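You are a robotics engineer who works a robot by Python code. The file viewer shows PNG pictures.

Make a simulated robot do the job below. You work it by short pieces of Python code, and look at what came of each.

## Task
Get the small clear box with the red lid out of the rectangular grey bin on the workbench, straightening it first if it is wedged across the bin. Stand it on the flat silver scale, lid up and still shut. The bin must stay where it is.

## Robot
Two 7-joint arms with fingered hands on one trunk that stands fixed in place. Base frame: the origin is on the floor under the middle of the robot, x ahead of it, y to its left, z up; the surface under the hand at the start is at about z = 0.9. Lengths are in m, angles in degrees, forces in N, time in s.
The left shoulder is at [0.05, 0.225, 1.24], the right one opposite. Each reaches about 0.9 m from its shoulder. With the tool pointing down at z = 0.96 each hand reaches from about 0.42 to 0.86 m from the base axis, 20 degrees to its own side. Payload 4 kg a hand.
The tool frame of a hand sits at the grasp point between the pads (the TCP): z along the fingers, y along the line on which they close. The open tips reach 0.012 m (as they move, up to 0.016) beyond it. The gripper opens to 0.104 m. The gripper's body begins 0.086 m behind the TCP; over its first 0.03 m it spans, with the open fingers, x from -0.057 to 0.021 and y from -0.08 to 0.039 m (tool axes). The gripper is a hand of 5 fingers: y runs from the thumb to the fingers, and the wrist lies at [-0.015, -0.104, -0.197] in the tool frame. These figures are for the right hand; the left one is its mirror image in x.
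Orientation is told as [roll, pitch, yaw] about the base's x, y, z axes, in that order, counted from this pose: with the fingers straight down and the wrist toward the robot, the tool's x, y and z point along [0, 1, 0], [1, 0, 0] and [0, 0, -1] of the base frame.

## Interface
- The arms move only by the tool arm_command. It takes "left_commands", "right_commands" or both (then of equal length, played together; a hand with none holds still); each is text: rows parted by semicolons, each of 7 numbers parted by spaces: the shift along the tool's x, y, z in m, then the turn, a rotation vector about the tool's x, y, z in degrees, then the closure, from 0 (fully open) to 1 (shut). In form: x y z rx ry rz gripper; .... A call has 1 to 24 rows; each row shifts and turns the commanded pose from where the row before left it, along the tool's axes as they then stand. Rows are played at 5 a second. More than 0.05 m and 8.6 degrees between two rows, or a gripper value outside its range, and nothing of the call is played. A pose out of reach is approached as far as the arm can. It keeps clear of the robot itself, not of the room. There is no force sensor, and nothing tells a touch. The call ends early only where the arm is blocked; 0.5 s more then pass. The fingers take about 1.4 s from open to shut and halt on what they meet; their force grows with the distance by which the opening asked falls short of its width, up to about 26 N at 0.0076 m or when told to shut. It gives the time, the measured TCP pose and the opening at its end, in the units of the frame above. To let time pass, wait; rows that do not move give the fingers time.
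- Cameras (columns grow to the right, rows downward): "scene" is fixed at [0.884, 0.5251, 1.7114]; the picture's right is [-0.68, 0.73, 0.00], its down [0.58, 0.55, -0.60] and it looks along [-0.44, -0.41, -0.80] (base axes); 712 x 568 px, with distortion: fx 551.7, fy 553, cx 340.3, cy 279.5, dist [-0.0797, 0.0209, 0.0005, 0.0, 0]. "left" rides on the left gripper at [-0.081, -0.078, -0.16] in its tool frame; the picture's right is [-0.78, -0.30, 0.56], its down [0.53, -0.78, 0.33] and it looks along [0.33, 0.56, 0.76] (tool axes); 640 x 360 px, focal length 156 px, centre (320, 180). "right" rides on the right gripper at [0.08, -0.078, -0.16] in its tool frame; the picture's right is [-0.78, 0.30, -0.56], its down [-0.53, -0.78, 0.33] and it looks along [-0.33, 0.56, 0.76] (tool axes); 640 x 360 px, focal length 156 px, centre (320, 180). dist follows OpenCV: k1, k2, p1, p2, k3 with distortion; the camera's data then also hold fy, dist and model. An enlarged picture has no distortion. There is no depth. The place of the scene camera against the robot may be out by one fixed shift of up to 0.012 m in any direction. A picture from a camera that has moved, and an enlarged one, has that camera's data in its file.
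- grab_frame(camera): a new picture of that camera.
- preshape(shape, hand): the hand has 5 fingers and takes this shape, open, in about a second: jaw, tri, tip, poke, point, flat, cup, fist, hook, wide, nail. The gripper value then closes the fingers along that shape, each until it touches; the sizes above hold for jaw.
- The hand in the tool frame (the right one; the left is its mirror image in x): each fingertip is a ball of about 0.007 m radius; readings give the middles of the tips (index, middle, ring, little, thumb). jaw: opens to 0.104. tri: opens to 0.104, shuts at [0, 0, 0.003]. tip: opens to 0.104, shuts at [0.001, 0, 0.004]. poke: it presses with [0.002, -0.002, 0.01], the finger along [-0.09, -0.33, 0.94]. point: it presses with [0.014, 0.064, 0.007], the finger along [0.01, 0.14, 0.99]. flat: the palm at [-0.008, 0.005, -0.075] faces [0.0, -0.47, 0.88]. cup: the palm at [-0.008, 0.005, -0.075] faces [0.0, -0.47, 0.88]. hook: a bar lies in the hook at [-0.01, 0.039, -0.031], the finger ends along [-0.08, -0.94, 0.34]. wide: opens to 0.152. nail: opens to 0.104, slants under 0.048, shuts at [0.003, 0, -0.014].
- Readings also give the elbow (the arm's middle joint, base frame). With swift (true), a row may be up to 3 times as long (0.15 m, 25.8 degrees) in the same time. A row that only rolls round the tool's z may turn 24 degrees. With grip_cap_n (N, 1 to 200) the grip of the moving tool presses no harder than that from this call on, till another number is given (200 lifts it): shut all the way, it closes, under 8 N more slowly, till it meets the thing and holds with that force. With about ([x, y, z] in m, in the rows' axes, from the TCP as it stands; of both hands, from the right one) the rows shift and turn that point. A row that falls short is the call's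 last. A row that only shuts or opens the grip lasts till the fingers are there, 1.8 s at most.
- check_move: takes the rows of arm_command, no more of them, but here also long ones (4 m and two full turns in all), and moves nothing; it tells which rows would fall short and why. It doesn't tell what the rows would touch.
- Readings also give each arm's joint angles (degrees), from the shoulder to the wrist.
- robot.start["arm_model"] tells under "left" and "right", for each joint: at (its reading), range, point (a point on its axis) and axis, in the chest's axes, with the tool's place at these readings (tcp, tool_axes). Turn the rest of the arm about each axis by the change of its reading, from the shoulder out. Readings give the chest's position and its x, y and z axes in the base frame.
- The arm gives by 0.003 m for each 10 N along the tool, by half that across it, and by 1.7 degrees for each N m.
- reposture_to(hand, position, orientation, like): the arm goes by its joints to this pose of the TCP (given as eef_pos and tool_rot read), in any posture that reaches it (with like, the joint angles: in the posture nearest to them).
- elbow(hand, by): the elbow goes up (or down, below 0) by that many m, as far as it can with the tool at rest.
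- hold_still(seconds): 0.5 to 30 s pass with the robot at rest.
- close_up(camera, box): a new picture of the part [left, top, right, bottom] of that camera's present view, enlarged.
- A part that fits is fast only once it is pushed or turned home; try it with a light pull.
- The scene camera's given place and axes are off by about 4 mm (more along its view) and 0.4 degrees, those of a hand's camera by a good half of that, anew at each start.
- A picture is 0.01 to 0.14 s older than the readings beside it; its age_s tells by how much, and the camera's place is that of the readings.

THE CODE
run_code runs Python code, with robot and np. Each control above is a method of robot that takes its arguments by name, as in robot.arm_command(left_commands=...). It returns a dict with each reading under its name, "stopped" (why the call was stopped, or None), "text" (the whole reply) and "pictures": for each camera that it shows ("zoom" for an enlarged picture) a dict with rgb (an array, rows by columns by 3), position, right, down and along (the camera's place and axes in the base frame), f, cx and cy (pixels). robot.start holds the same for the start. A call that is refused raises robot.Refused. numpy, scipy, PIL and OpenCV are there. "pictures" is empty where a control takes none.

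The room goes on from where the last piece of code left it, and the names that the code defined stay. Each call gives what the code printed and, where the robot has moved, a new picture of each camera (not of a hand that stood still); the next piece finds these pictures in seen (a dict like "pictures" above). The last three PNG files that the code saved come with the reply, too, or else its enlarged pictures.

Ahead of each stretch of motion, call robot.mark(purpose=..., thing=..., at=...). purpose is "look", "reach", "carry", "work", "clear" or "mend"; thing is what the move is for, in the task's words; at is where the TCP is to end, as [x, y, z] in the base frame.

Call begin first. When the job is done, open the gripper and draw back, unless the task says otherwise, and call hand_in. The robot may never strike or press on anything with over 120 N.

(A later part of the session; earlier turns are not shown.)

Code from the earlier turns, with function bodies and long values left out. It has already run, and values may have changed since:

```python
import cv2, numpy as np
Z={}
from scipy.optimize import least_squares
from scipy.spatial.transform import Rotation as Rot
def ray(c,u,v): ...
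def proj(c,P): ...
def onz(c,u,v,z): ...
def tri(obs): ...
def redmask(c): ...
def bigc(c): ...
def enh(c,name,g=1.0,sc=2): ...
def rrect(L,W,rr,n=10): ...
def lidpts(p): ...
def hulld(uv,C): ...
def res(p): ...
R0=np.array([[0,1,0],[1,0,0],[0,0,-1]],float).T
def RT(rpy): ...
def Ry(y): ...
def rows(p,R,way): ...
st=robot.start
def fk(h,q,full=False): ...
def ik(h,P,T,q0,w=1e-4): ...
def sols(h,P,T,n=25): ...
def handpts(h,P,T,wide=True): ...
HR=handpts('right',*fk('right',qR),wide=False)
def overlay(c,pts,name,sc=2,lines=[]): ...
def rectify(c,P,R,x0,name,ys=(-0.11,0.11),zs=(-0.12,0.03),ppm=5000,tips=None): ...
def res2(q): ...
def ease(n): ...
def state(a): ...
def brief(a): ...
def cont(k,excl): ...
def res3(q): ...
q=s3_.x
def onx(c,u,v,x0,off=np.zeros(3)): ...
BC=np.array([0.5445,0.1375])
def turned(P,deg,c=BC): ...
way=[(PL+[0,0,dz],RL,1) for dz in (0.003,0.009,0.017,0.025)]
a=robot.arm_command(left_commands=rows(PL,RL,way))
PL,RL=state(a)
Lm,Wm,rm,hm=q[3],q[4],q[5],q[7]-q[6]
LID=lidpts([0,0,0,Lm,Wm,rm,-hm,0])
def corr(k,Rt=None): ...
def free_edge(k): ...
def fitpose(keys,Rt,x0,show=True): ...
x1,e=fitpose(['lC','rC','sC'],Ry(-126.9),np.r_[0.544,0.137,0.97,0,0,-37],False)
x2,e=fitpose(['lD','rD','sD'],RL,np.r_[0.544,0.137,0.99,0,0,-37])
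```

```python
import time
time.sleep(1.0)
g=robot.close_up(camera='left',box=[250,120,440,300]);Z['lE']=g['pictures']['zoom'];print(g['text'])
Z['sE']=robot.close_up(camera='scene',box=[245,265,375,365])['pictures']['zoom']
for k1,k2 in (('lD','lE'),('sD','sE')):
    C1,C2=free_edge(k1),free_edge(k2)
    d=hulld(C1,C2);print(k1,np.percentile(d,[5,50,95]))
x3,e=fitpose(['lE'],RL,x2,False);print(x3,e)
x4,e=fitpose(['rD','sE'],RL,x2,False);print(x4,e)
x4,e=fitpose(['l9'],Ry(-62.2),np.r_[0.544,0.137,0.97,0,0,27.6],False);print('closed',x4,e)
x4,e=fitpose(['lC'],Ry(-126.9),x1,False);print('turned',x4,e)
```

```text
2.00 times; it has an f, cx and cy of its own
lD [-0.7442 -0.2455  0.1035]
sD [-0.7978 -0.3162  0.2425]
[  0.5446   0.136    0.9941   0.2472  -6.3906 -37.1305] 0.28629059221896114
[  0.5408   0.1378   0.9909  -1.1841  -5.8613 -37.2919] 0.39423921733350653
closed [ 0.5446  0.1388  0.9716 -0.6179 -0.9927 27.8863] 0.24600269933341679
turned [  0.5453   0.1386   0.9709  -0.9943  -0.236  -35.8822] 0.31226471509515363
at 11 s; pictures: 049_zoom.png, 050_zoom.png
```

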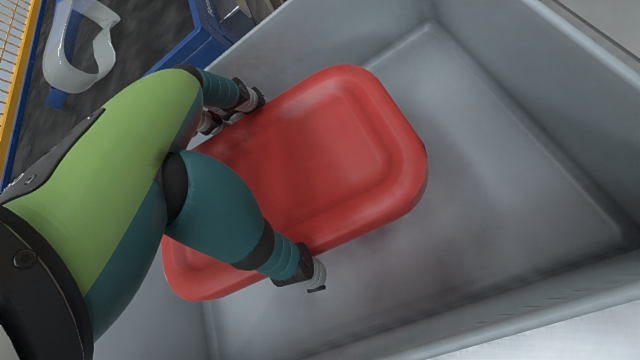

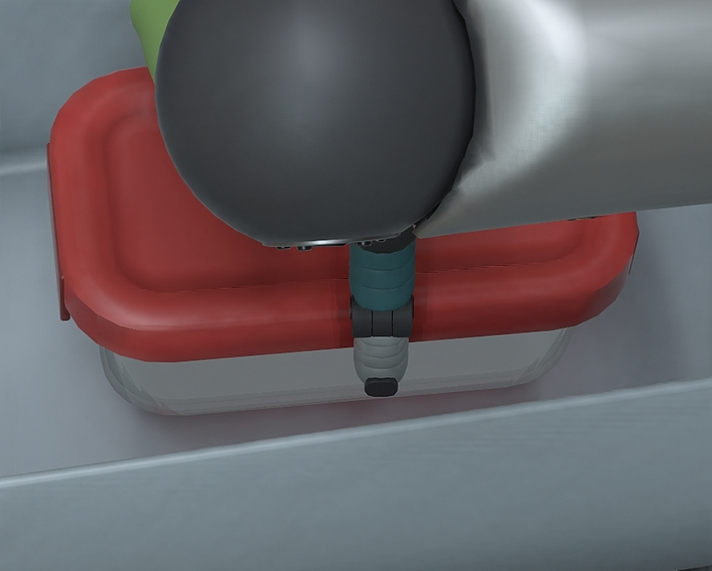

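```python
cs2,cr2,cl=corr('s2'),corr('r2'),corr('l',RT(st['left_tool_rot']))
print('T',tri([(cs2,157,437),(cr2,466,177),(cl,188,125)]))
print('disp',tri([(cs2,106,240),(cr2,479,259)]),tri([(cs2,177,370),(cr2,450,197)]))
for c,pts in [(cs2,[(82,134),(530,73),(618,428),(116,505)]),(cr2,[(487,313),(127,233),(170,53),(490,168)]),(cl,[(269,131),(204,237),(128,205),(182,117)])]:
    P=np.array([onz(c,u,v,0.917) for u,v in pts]);print(P.mean(0),np.degrees(np.arctan2(*(P[0]-P[1]+P[3]-P[2])[[1,0]])))
Rb=Rot.from_euler('xyz',[-0.4,-6.2,-37.1],degrees=True).as_matrix();pb=np.array([0.543,0.137,0.9925])
Rhb=RL.T@Rb;phb=RL.T@(pb-PL);print(phb)
def hand_for(pbox,Rbox):
    Rh=Rbox@Rhb.T;return np.array(pbox)-Rh@phb,Rh
SC=np.array([0.650,0.375])
Pe,Re=hand_for([*SC,1.008],Rot.from_euler('z',52,degrees=True).as_matrix());print(Pe,Rot.from_matrix(Re@R0.T).as_euler('xyz',degrees=True))
from scipy.interpolate import PchipInterpolator as PC
from scipy.spatial.transform import Slerp
tk=[0,2.5,5,7.5,11,15,18,21,24]
fr=[0,0.015,0.05,0.11,0.36,0.72,0.92,0.99,1]
zk=[PL[2],1.015,1.06,1.09,1.098,1.093,1.065,1.02,Pe[2]]
rk=[0,0,0,0.03,0.33,0.76,0.96,1,1]
sl=Slerp([0,1],Rot.from_matrix([RL,Re]))
way=[]
for t in range(1,25):
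    f=float(PC(tk,fr)(t));P=PL+(Pe-PL)*f;P[2]=float(PC(tk,zk)(t))
    way.append((P,sl(float(np.clip(PC(tk,rk)(t),0,1))).as_matrix(),1))
BOX=np.vstack([LID,np.c_[rrect(0.145,0.075,0.02),np.full(40,-0.068)],np.c_[rrect(0.178,0.06,0.001),np.full(40,-0.022)]])
nb=np.array([np.cos(np.radians(53)),np.sin(np.radians(53))]);bc=np.array([0.5445,0.1385])
Pp,Rp=PL,RL
for P,R,_ in way:
    X=(BOX@Rhb.T+phb)@R.T+P;H=handpts('left',P,R,False);A=np.vstack([X,H])
    n=(A[:,:2]-bc)@nb;dw=np.hypot(np.maximum(abs(n-0.09)-0.002,0),np.maximum(A[:,2]-1.006,0)).min()
    print(P.round(3),'step',round(np.linalg.norm(P-Pp),3),round(np.degrees(Rot.from_matrix(Rp.T@R).magnitude()),1),'low',X[:,2].min().round(3),'wall',dw.round(3),'right',np.linalg.norm(A[:,None]-HR[None],axis=2).min().round(3));Pp,Rp=P,R
print(robot.check_move(left_commands=rows(PL,RL,way))['text'])
```

```text
T (array([0.7585, 0.3588, 0.9157]), [0.0009, 0.001, 0.0016])
disp (array([0.7161, 0.2855, 0.9166]), [0.0001, 0.0001]) (array([0.7335, 0.3464, 0.913 ]), [0.0002, 0.0002])
[0.658  0.3694 0.917 ] -38.62926704452964
[0.6526 0.3635 0.917 ] -36.18435832191287
[0.654  0.3649 0.917 ] -36.46462419085823
[ 0.0021 -0.0005 -0.0089]
[0.6485 0.3723 0.9994] [ -6.0984   0.0239 -37.758 ]
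[0.541 0.139 0.995] step 0.011 0.0 low 0.928 wall 0.022 right 0.078
[0.542 0.14  1.008] step 0.013 0.0 low 0.941 wall 0.02 right 0.075
[0.543 0.142 1.023] step 0.016 0.0 low 0.957 wall 0.019 right 0.062
[0.545 0.146 1.043] step 0.02 0.0 low 0.976 wall 0.03 right 0.049
[0.546 0.15  1.06 ] step 0.018 0.0 low 0.993 wall 0.04 right 0.042
[0.548 0.154 1.075] step 0.016 0.5 low 1.008 wall 0.036 right 0.043
[0.551 0.16  1.087] step 0.014 1.3 low 1.02 wall 0.035 right 0.048
[0.555 0.169 1.092] step 0.011 2.5 low 1.025 wall 0.032 right 0.053
[0.562 0.184 1.095] step 0.017 6.7 low 1.029 wall 0.028 right 0.057
[0.571 0.203 1.097] step 0.021 9.2 low 1.032 wall 0.027 right 0.077
[0.58  0.222 1.098] step 0.021 9.3 low 1.033 wall 0.027 right 0.105
[0.589 0.243 1.098] step 0.022 9.4 low 1.034 wall 0.028 right 0.128
[0.599 0.265 1.097] step 0.025 10.4 low 1.034 wall 0.028 right 0.145
[0.609 0.287 1.095] step 0.024 10.1 low 1.033 wall 0.028 right 0.17
[0.618 0.307 1.093] step 0.022 8.5 low 1.032 wall 0.031 right 0.195
[0.627 0.325 1.087] step 0.021 7.4 low 1.027 wall 0.041 right 0.22
[0.635 0.342 1.077] step 0.021 6.5 low 1.017 wall 0.055 right 0.237
[0.64  0.354 1.065] step 0.018 3.9 low 1.005 wall 0.067 right 0.253
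[0.643 0.361 1.05 ] step 0.017 1.8 low 0.991 wall 0.066 right 0.266
[0.646 0.367 1.033] step 0.018 1.3 low 0.974 wall 0.066 right 0.28
[0.647 0.37  1.02 ] step 0.014 0.5 low 0.961 wall 0.068 right 0.29
[0.648 0.371 1.011] step 0.009 0.0 low 0.952 wall 0.07 right 0.296
[0.648 0.372 1.004] step 0.007 0.0 low 0.945 wall 0.071 right 0.301
[0.649 0.372 0.999] step 0.005 0.0 low 0.94 wall 0.071 right 0.304
every row is in reach
left fingertips at the last pose, as now bent (base frame): [[0.691, 0.332, 0.998], [0.699, 0.347, 0.994], [0.709, 0.36, 0.996], [0.723, 0.372, 1.017], [0.606, 0.406, 0.997]]
at 11 s; pictures: scene
```

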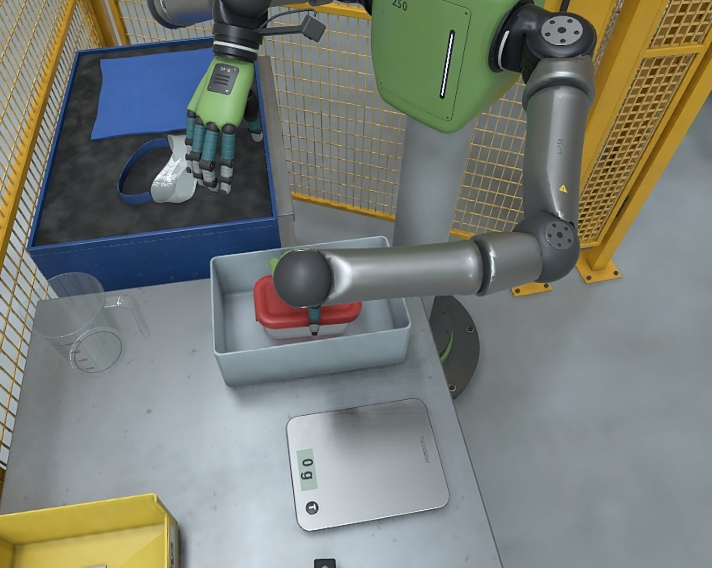

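```python
SC=np.array([0.647,0.373])
Pe,Re=hand_for([*SC,1.004],Rot.from_euler('z',52,degrees=True).as_matrix())
sl=Slerp([0,1],Rot.from_matrix([RL,Re]))
w=np.array([0,0,0,0,0,1,3,5,6.5,7.5,7.5,7.5,7.5,7.5,7.5,7.5,7,6,4.5,2.5,1,0,0,0]);rs=np.cumsum(w)/w.sum()
tk=[0,2.5,5,7.5,11,15,18,21,24]
fr=[0,0.012,0.045,0.11,0.35,0.71,0.92,0.99,1]
zk=[PL[2],1.012,1.058,1.09,1.098,1.093,1.065,1.018,Pe[2]]
way=[]
for t in range(1,25):
    f=float(PC(tk,fr)(t));P=PL+(Pe-PL)*f;P[2]=float(PC(tk,zk)(t))
    way.append((P,sl(min(1,rs[t-1])).as_matrix(),1))
cmd=rows(PL,RL,way)
ck=robot.check_move(left_commands=cmd)['text'];print(ck)
assert 'every row is in reach' in ck
robot.mark(purpose='carry',thing='small clear box with the red lid',at=[float(Pe[0]),float(Pe[1]),0.975])
a=robot.arm_command(left_commands=cmd);brief(a)
PL,RL=state(a)
Z['lF']=robot.close_up(camera='left',box=[250,120,440,300])['pictures']['zoom']
Z['rF']=robot.close_up(camera='right',box=[145,40,285,145])['pictures']['zoom']
Z['sF']=robot.close_up(camera='scene',box=[270,370,470,545])['pictures']['zoom']
```

```text
every row is in reach
left fingertips at the last pose, as now bent (base frame): [[0.688, 0.33, 0.994], [0.696, 0.345, 0.99], [0.706, 0.358, 0.992], [0.72, 0.37, 1.013], [0.603, 0.404, 0.993]]
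t 16.6
stopped None
left_eef_pos [0.6444, 0.3692, 0.9956]
left_tool_rot [-5.9, 0.3, -37.9]
left_opening 0.0995
left_fingertips [[-0.0064, 0.056, 0.0036], [0.0115, 0.0538, 0.0049], [0.0276, 0.0555, 0.0017], [0.0425, 0.0582, -0.0207], [0.0013, -0.0545, 0.0032]]
left_joint angles [71.1, 54.8, -66.3, 67.6, 99.9, -63.6, -30.5]
left_elbow [0.2567, 0.4991, 1.1781]
at 17 s; pictures: scene, left, 055_zoom.png, 056_zoom.png, 057_zoom.png
```

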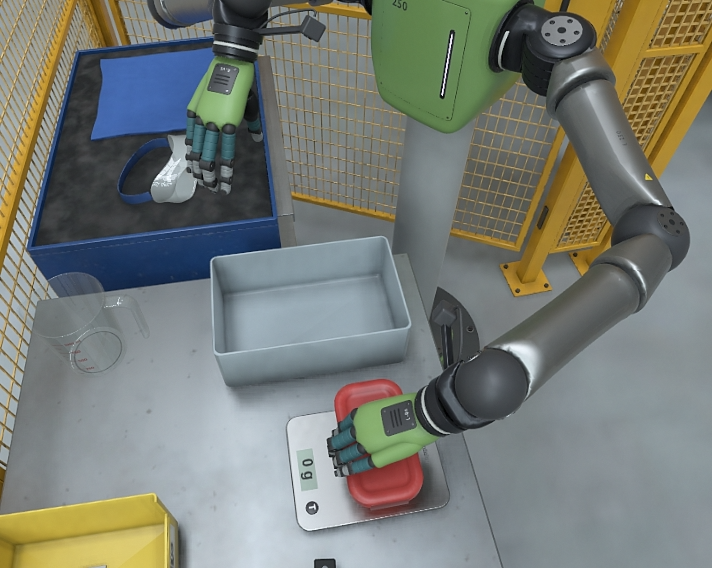

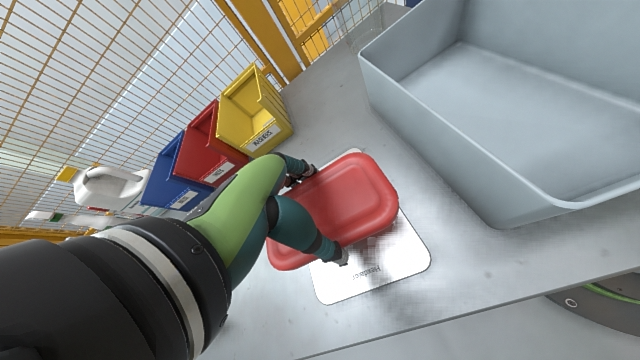

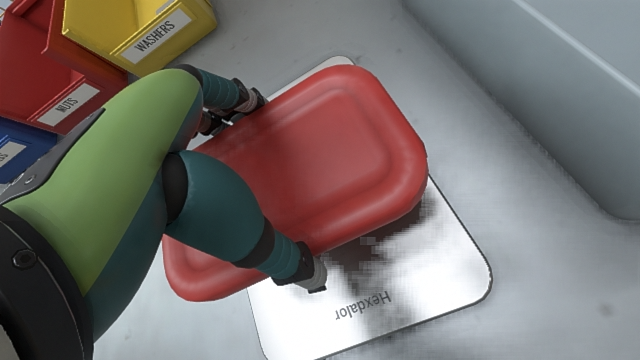

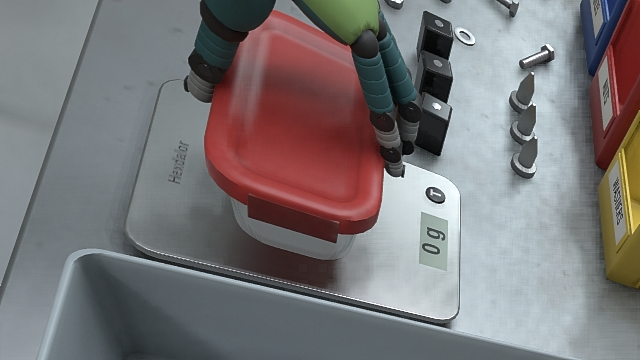

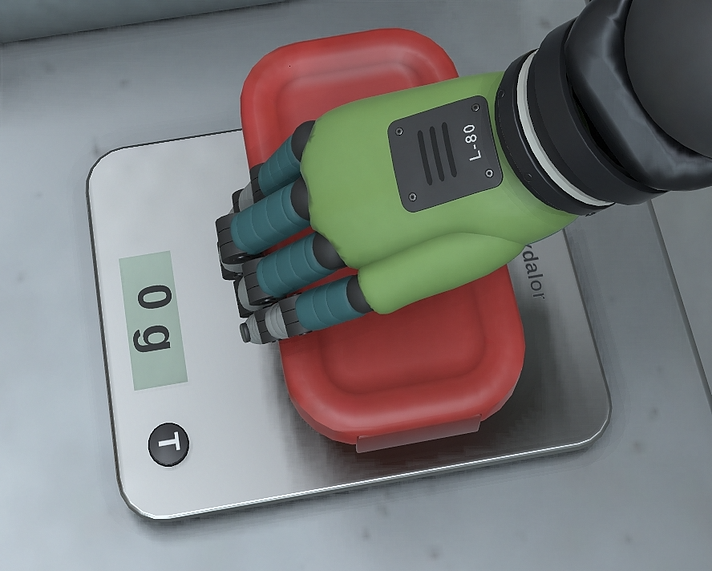

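```python
x5,e=fitpose(['lF'],RL,np.r_[0.646,0.372,1.004,0,0,52],False);print(x5,e)
x6,e=fitpose(['lF','rF','sF'],RL,x5,True);print(x6,e)
clF,crF,csF=corr('lF',RL),corr('rF'),corr('sF')
print('H',tri([(clF,387,297),(cs2,530,196),(cr2,178,163)]),tri([(clF,338,314),(cs2,548,282),(cr2,186,120)]))
# scale corners relative to box
sa=np.array([np.cos(np.radians(-38)),np.sin(np.radians(-38))]);sn=np.array([-sa[1],sa[0]])
for c,pts in [(cs2,[(82,134),(530,73),(618,428),(116,505)]),(cr2,[(487,313),(127,233),(170,53),(490,168)]),(clF,[(490,288),(347,58)])]:
    P=np.array([onz(c,u,v,0.9155) for u,v in pts]);d=P[:,:2]-x6[:2];print(np.c_[d@sa,d@sn].round(3).tolist())
```

```text
[ 0.6453  0.375   1.0055 -2.7222 -1.6908 52.1473] 0.3327024950993973
[ 0.6467  0.3769  0.9985  1.393   3.7561 52.9189] 1.0597852963588252
H (array([0.5726, 0.4074, 0.9138]), [0.0009, 0.0009, 0.0002]) (array([0.5961, 0.4371, 0.9133]), [0.0018, 0.001, 0.0018])
[[0.117, -0.08], [-0.092, -0.078], [-0.09, 0.081], [0.119, 0.079]]
[[0.119, -0.08], [-0.091, -0.087], [-0.094, 0.07], [0.118, 0.076]]
[[-0.09, -0.081], [0.112, -0.083]]
at 17 s; pictures: a.png, b.png, c.png
```

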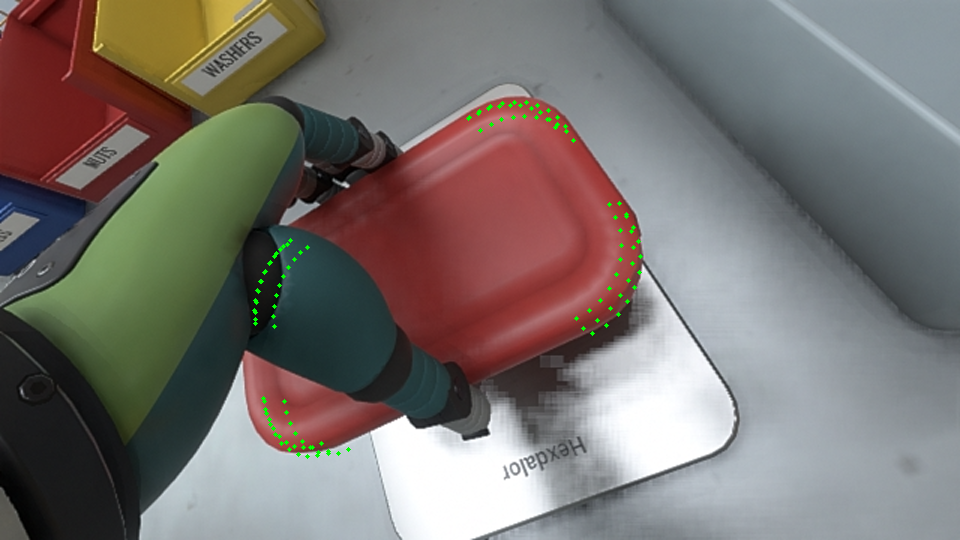

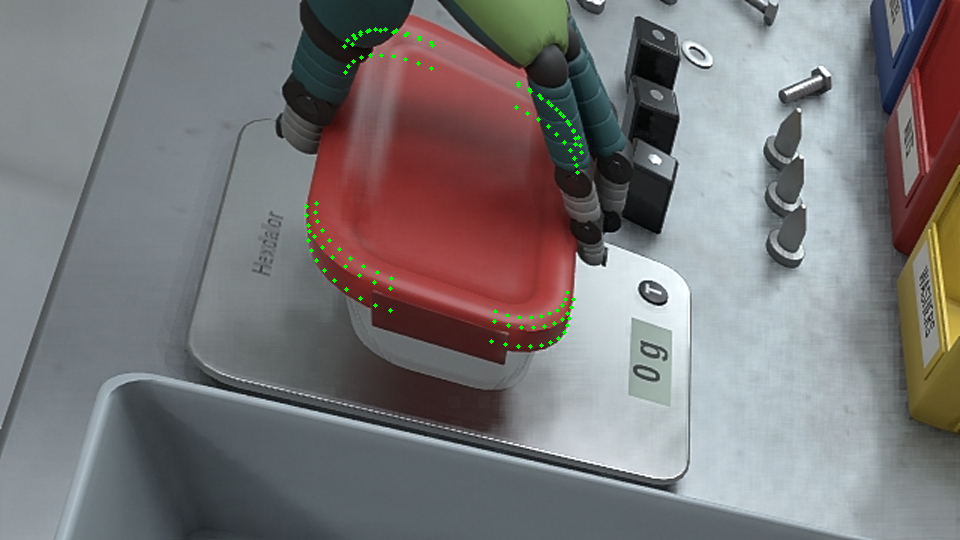

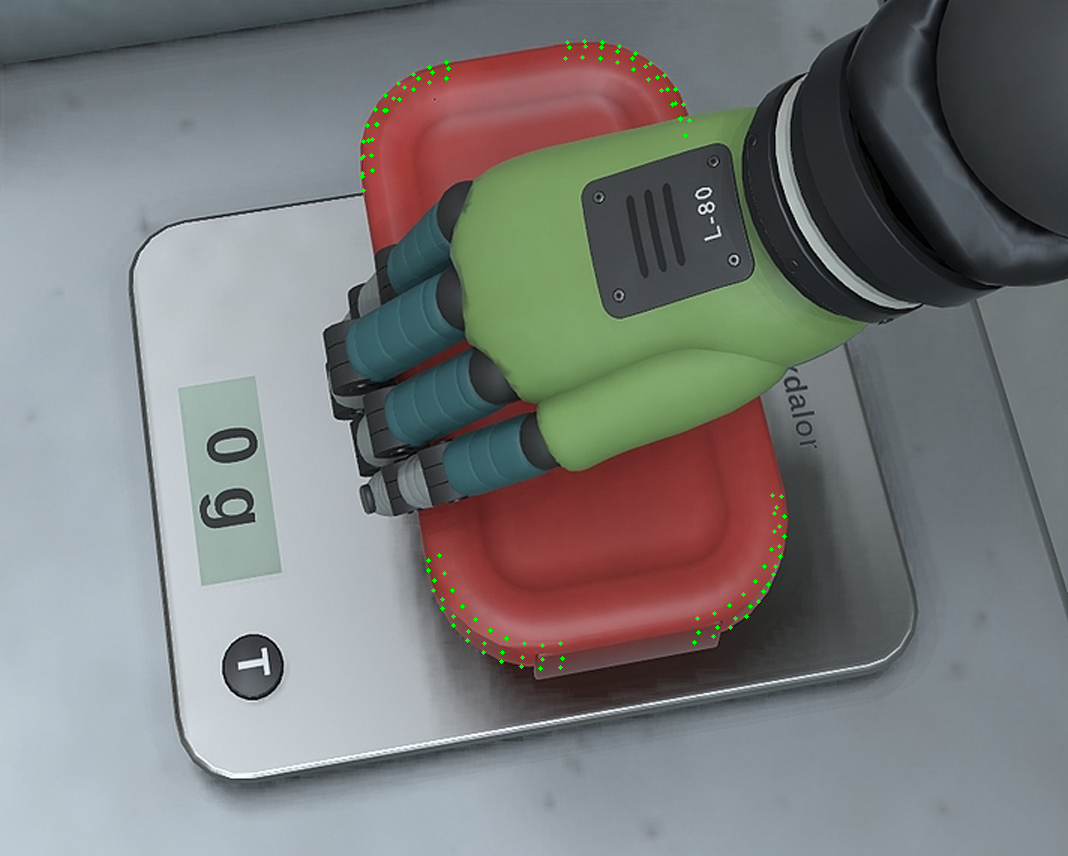

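```python
way=[(PL+np.array([0.0005,0.0005,-0.0235])*s_,RL,1) for s_ in (0.2,0.5,0.75,0.9,1)]
a=robot.arm_command(left_commands=rows(PL,RL,way));brief(a)
PL,RL=state(a)
Z['lG']=robot.close_up(camera='left',box=[250,120,440,300])['pictures']['zoom']
Z['rG']=robot.close_up(camera='right',box=[145,40,285,145])['pictures']['zoom']
Z['sG']=robot.close_up(camera='scene',box=[270,370,470,545])['pictures']['zoom']
```

```text
t 18.0
stopped None
left_eef_pos [0.6462, 0.3713, 0.9771]
left_tool_rot [-5.7, 0.0, -37.7]
left_opening 0.0993
left_fingertips [[-0.0064, 0.056, 0.0036], [0.0115, 0.0538, 0.0049], [0.0281, 0.0536, 0.0015], [0.0425, 0.0582, -0.0207], [0.0016, -0.056, 0.0032]]
left_joint angles [68.9, 54.3, -65.9, 66.6, 100.1, -61.7, -32.2]
left_elbow [0.2587, 0.5009, 1.1662]
at 18 s; pictures: scene, left, 060_zoom.png, 061_zoom.png, 062_zoom.png
```

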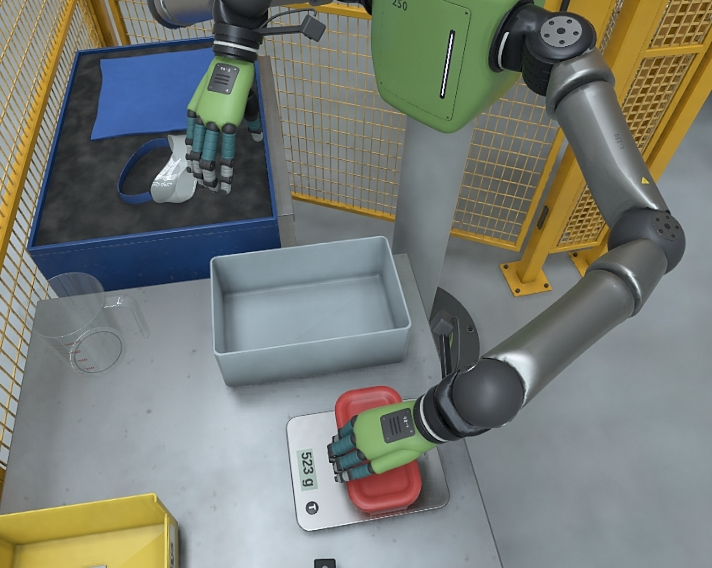

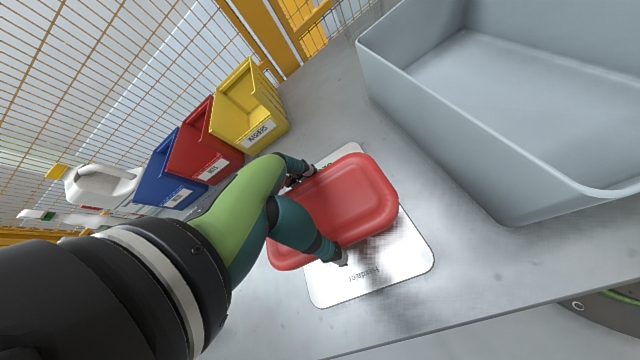

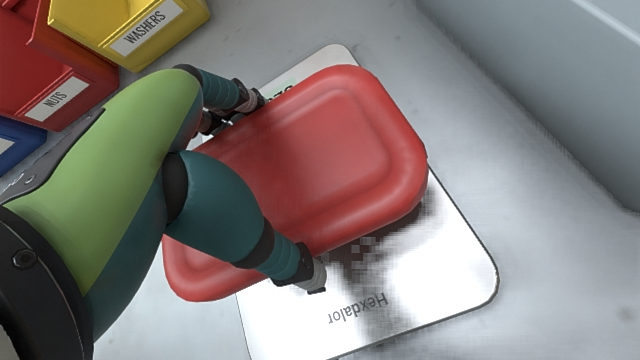

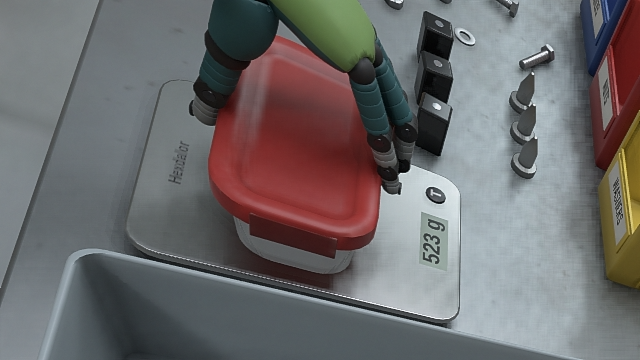

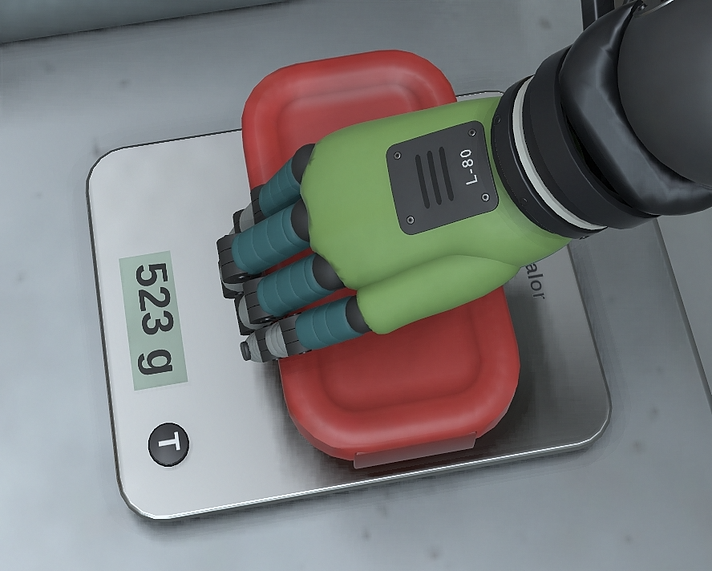

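```python
Pf=PL+np.array([-0.05,0.035,0.14])
robot.mark(purpose='clear',thing='small clear box with the red lid',at=[float(x) for x in Pf])
way=[(PL,RL,0.1)]
sl=Slerp([0,1],Rot.from_matrix([RL,Ry(-37.7)]))
for dz,f in [(0.008,0),(0.028,0),(0.058,0.1),(0.09,0.35),(0.117,0.68),(0.134,0.92),(0.14,1)]:
    way.append((PL+np.array([-0.05*f,0.035*f,dz]),sl(f).as_matrix(),0.1*(1-f)))
a=robot.arm_command(left_commands=rows(PL,RL,way));brief(a)
PL,RL=state(a)
Z['rH']=robot.close_up(camera='right',box=[145,40,285,145])['pictures']['zoom']
Z['sH']=robot.close_up(camera='scene',box=[270,370,470,545])['pictures']['zoom']
Z['sI']=robot.close_up(camera='scene',box=[195,220,425,400])['pictures']['zoom']
```

```text
t 21.1
stopped None
left_eef_pos [0.5973, 0.4063, 1.1142]
left_tool_rot [0.0, 0.0, -37.7]
left_opening 0.1506
left_fingertips [[-0.0063, 0.0833, -0.0141], [0.0106, 0.0831, -0.0134], [0.0286, 0.083, -0.0171], [0.0464, 0.0781, -0.0384], [0.0001, -0.0833, -0.0149]]
left_joint angles [79.7, 65.5, -63.2, 81.0, 97.9, -72.5, -24.4]
left_elbow [0.2094, 0.5367, 1.2194]
at 21 s; pictures: scene, left, 065_zoom.png, 066_zoom.png, 067_zoom.png
```

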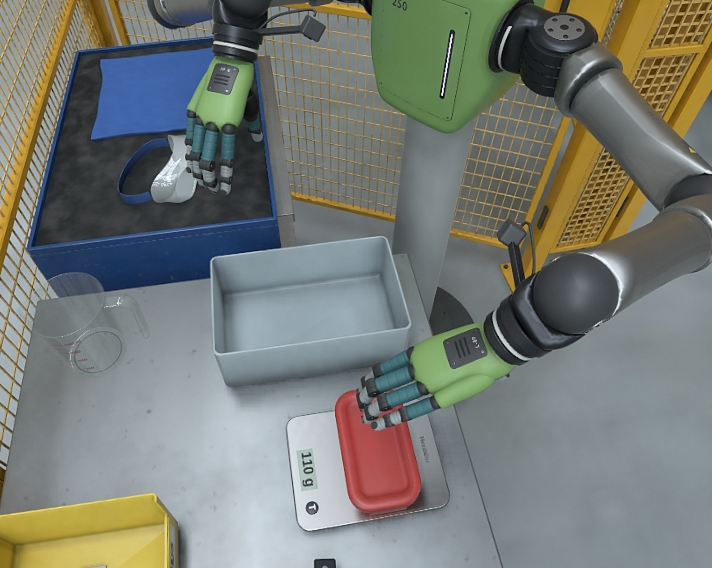

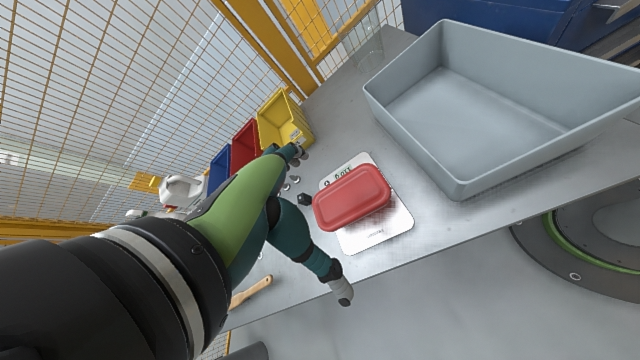

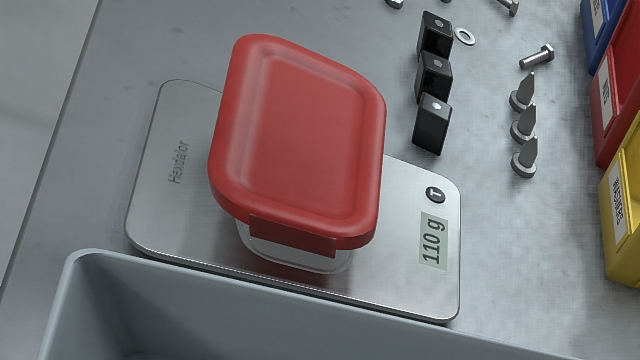

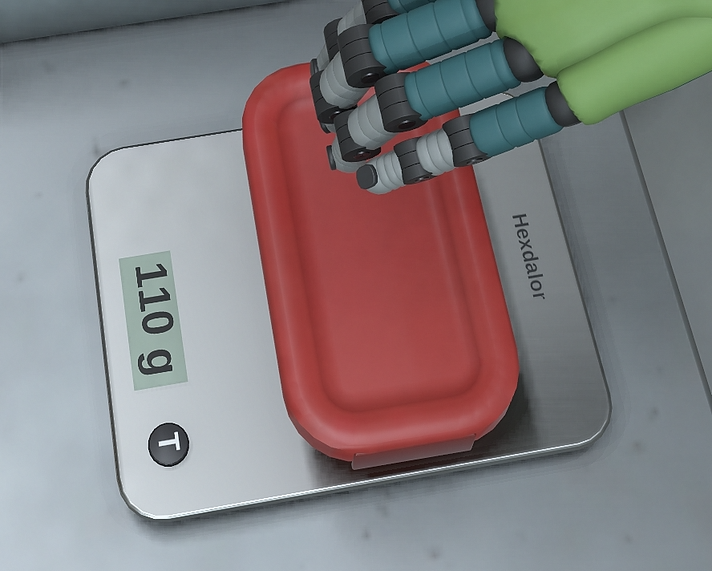

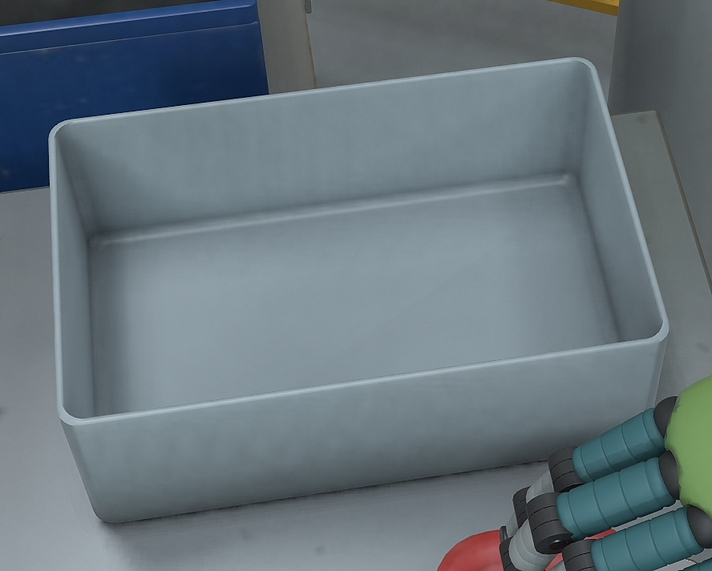

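Request:
hand_in()

```text
Handed in.
```

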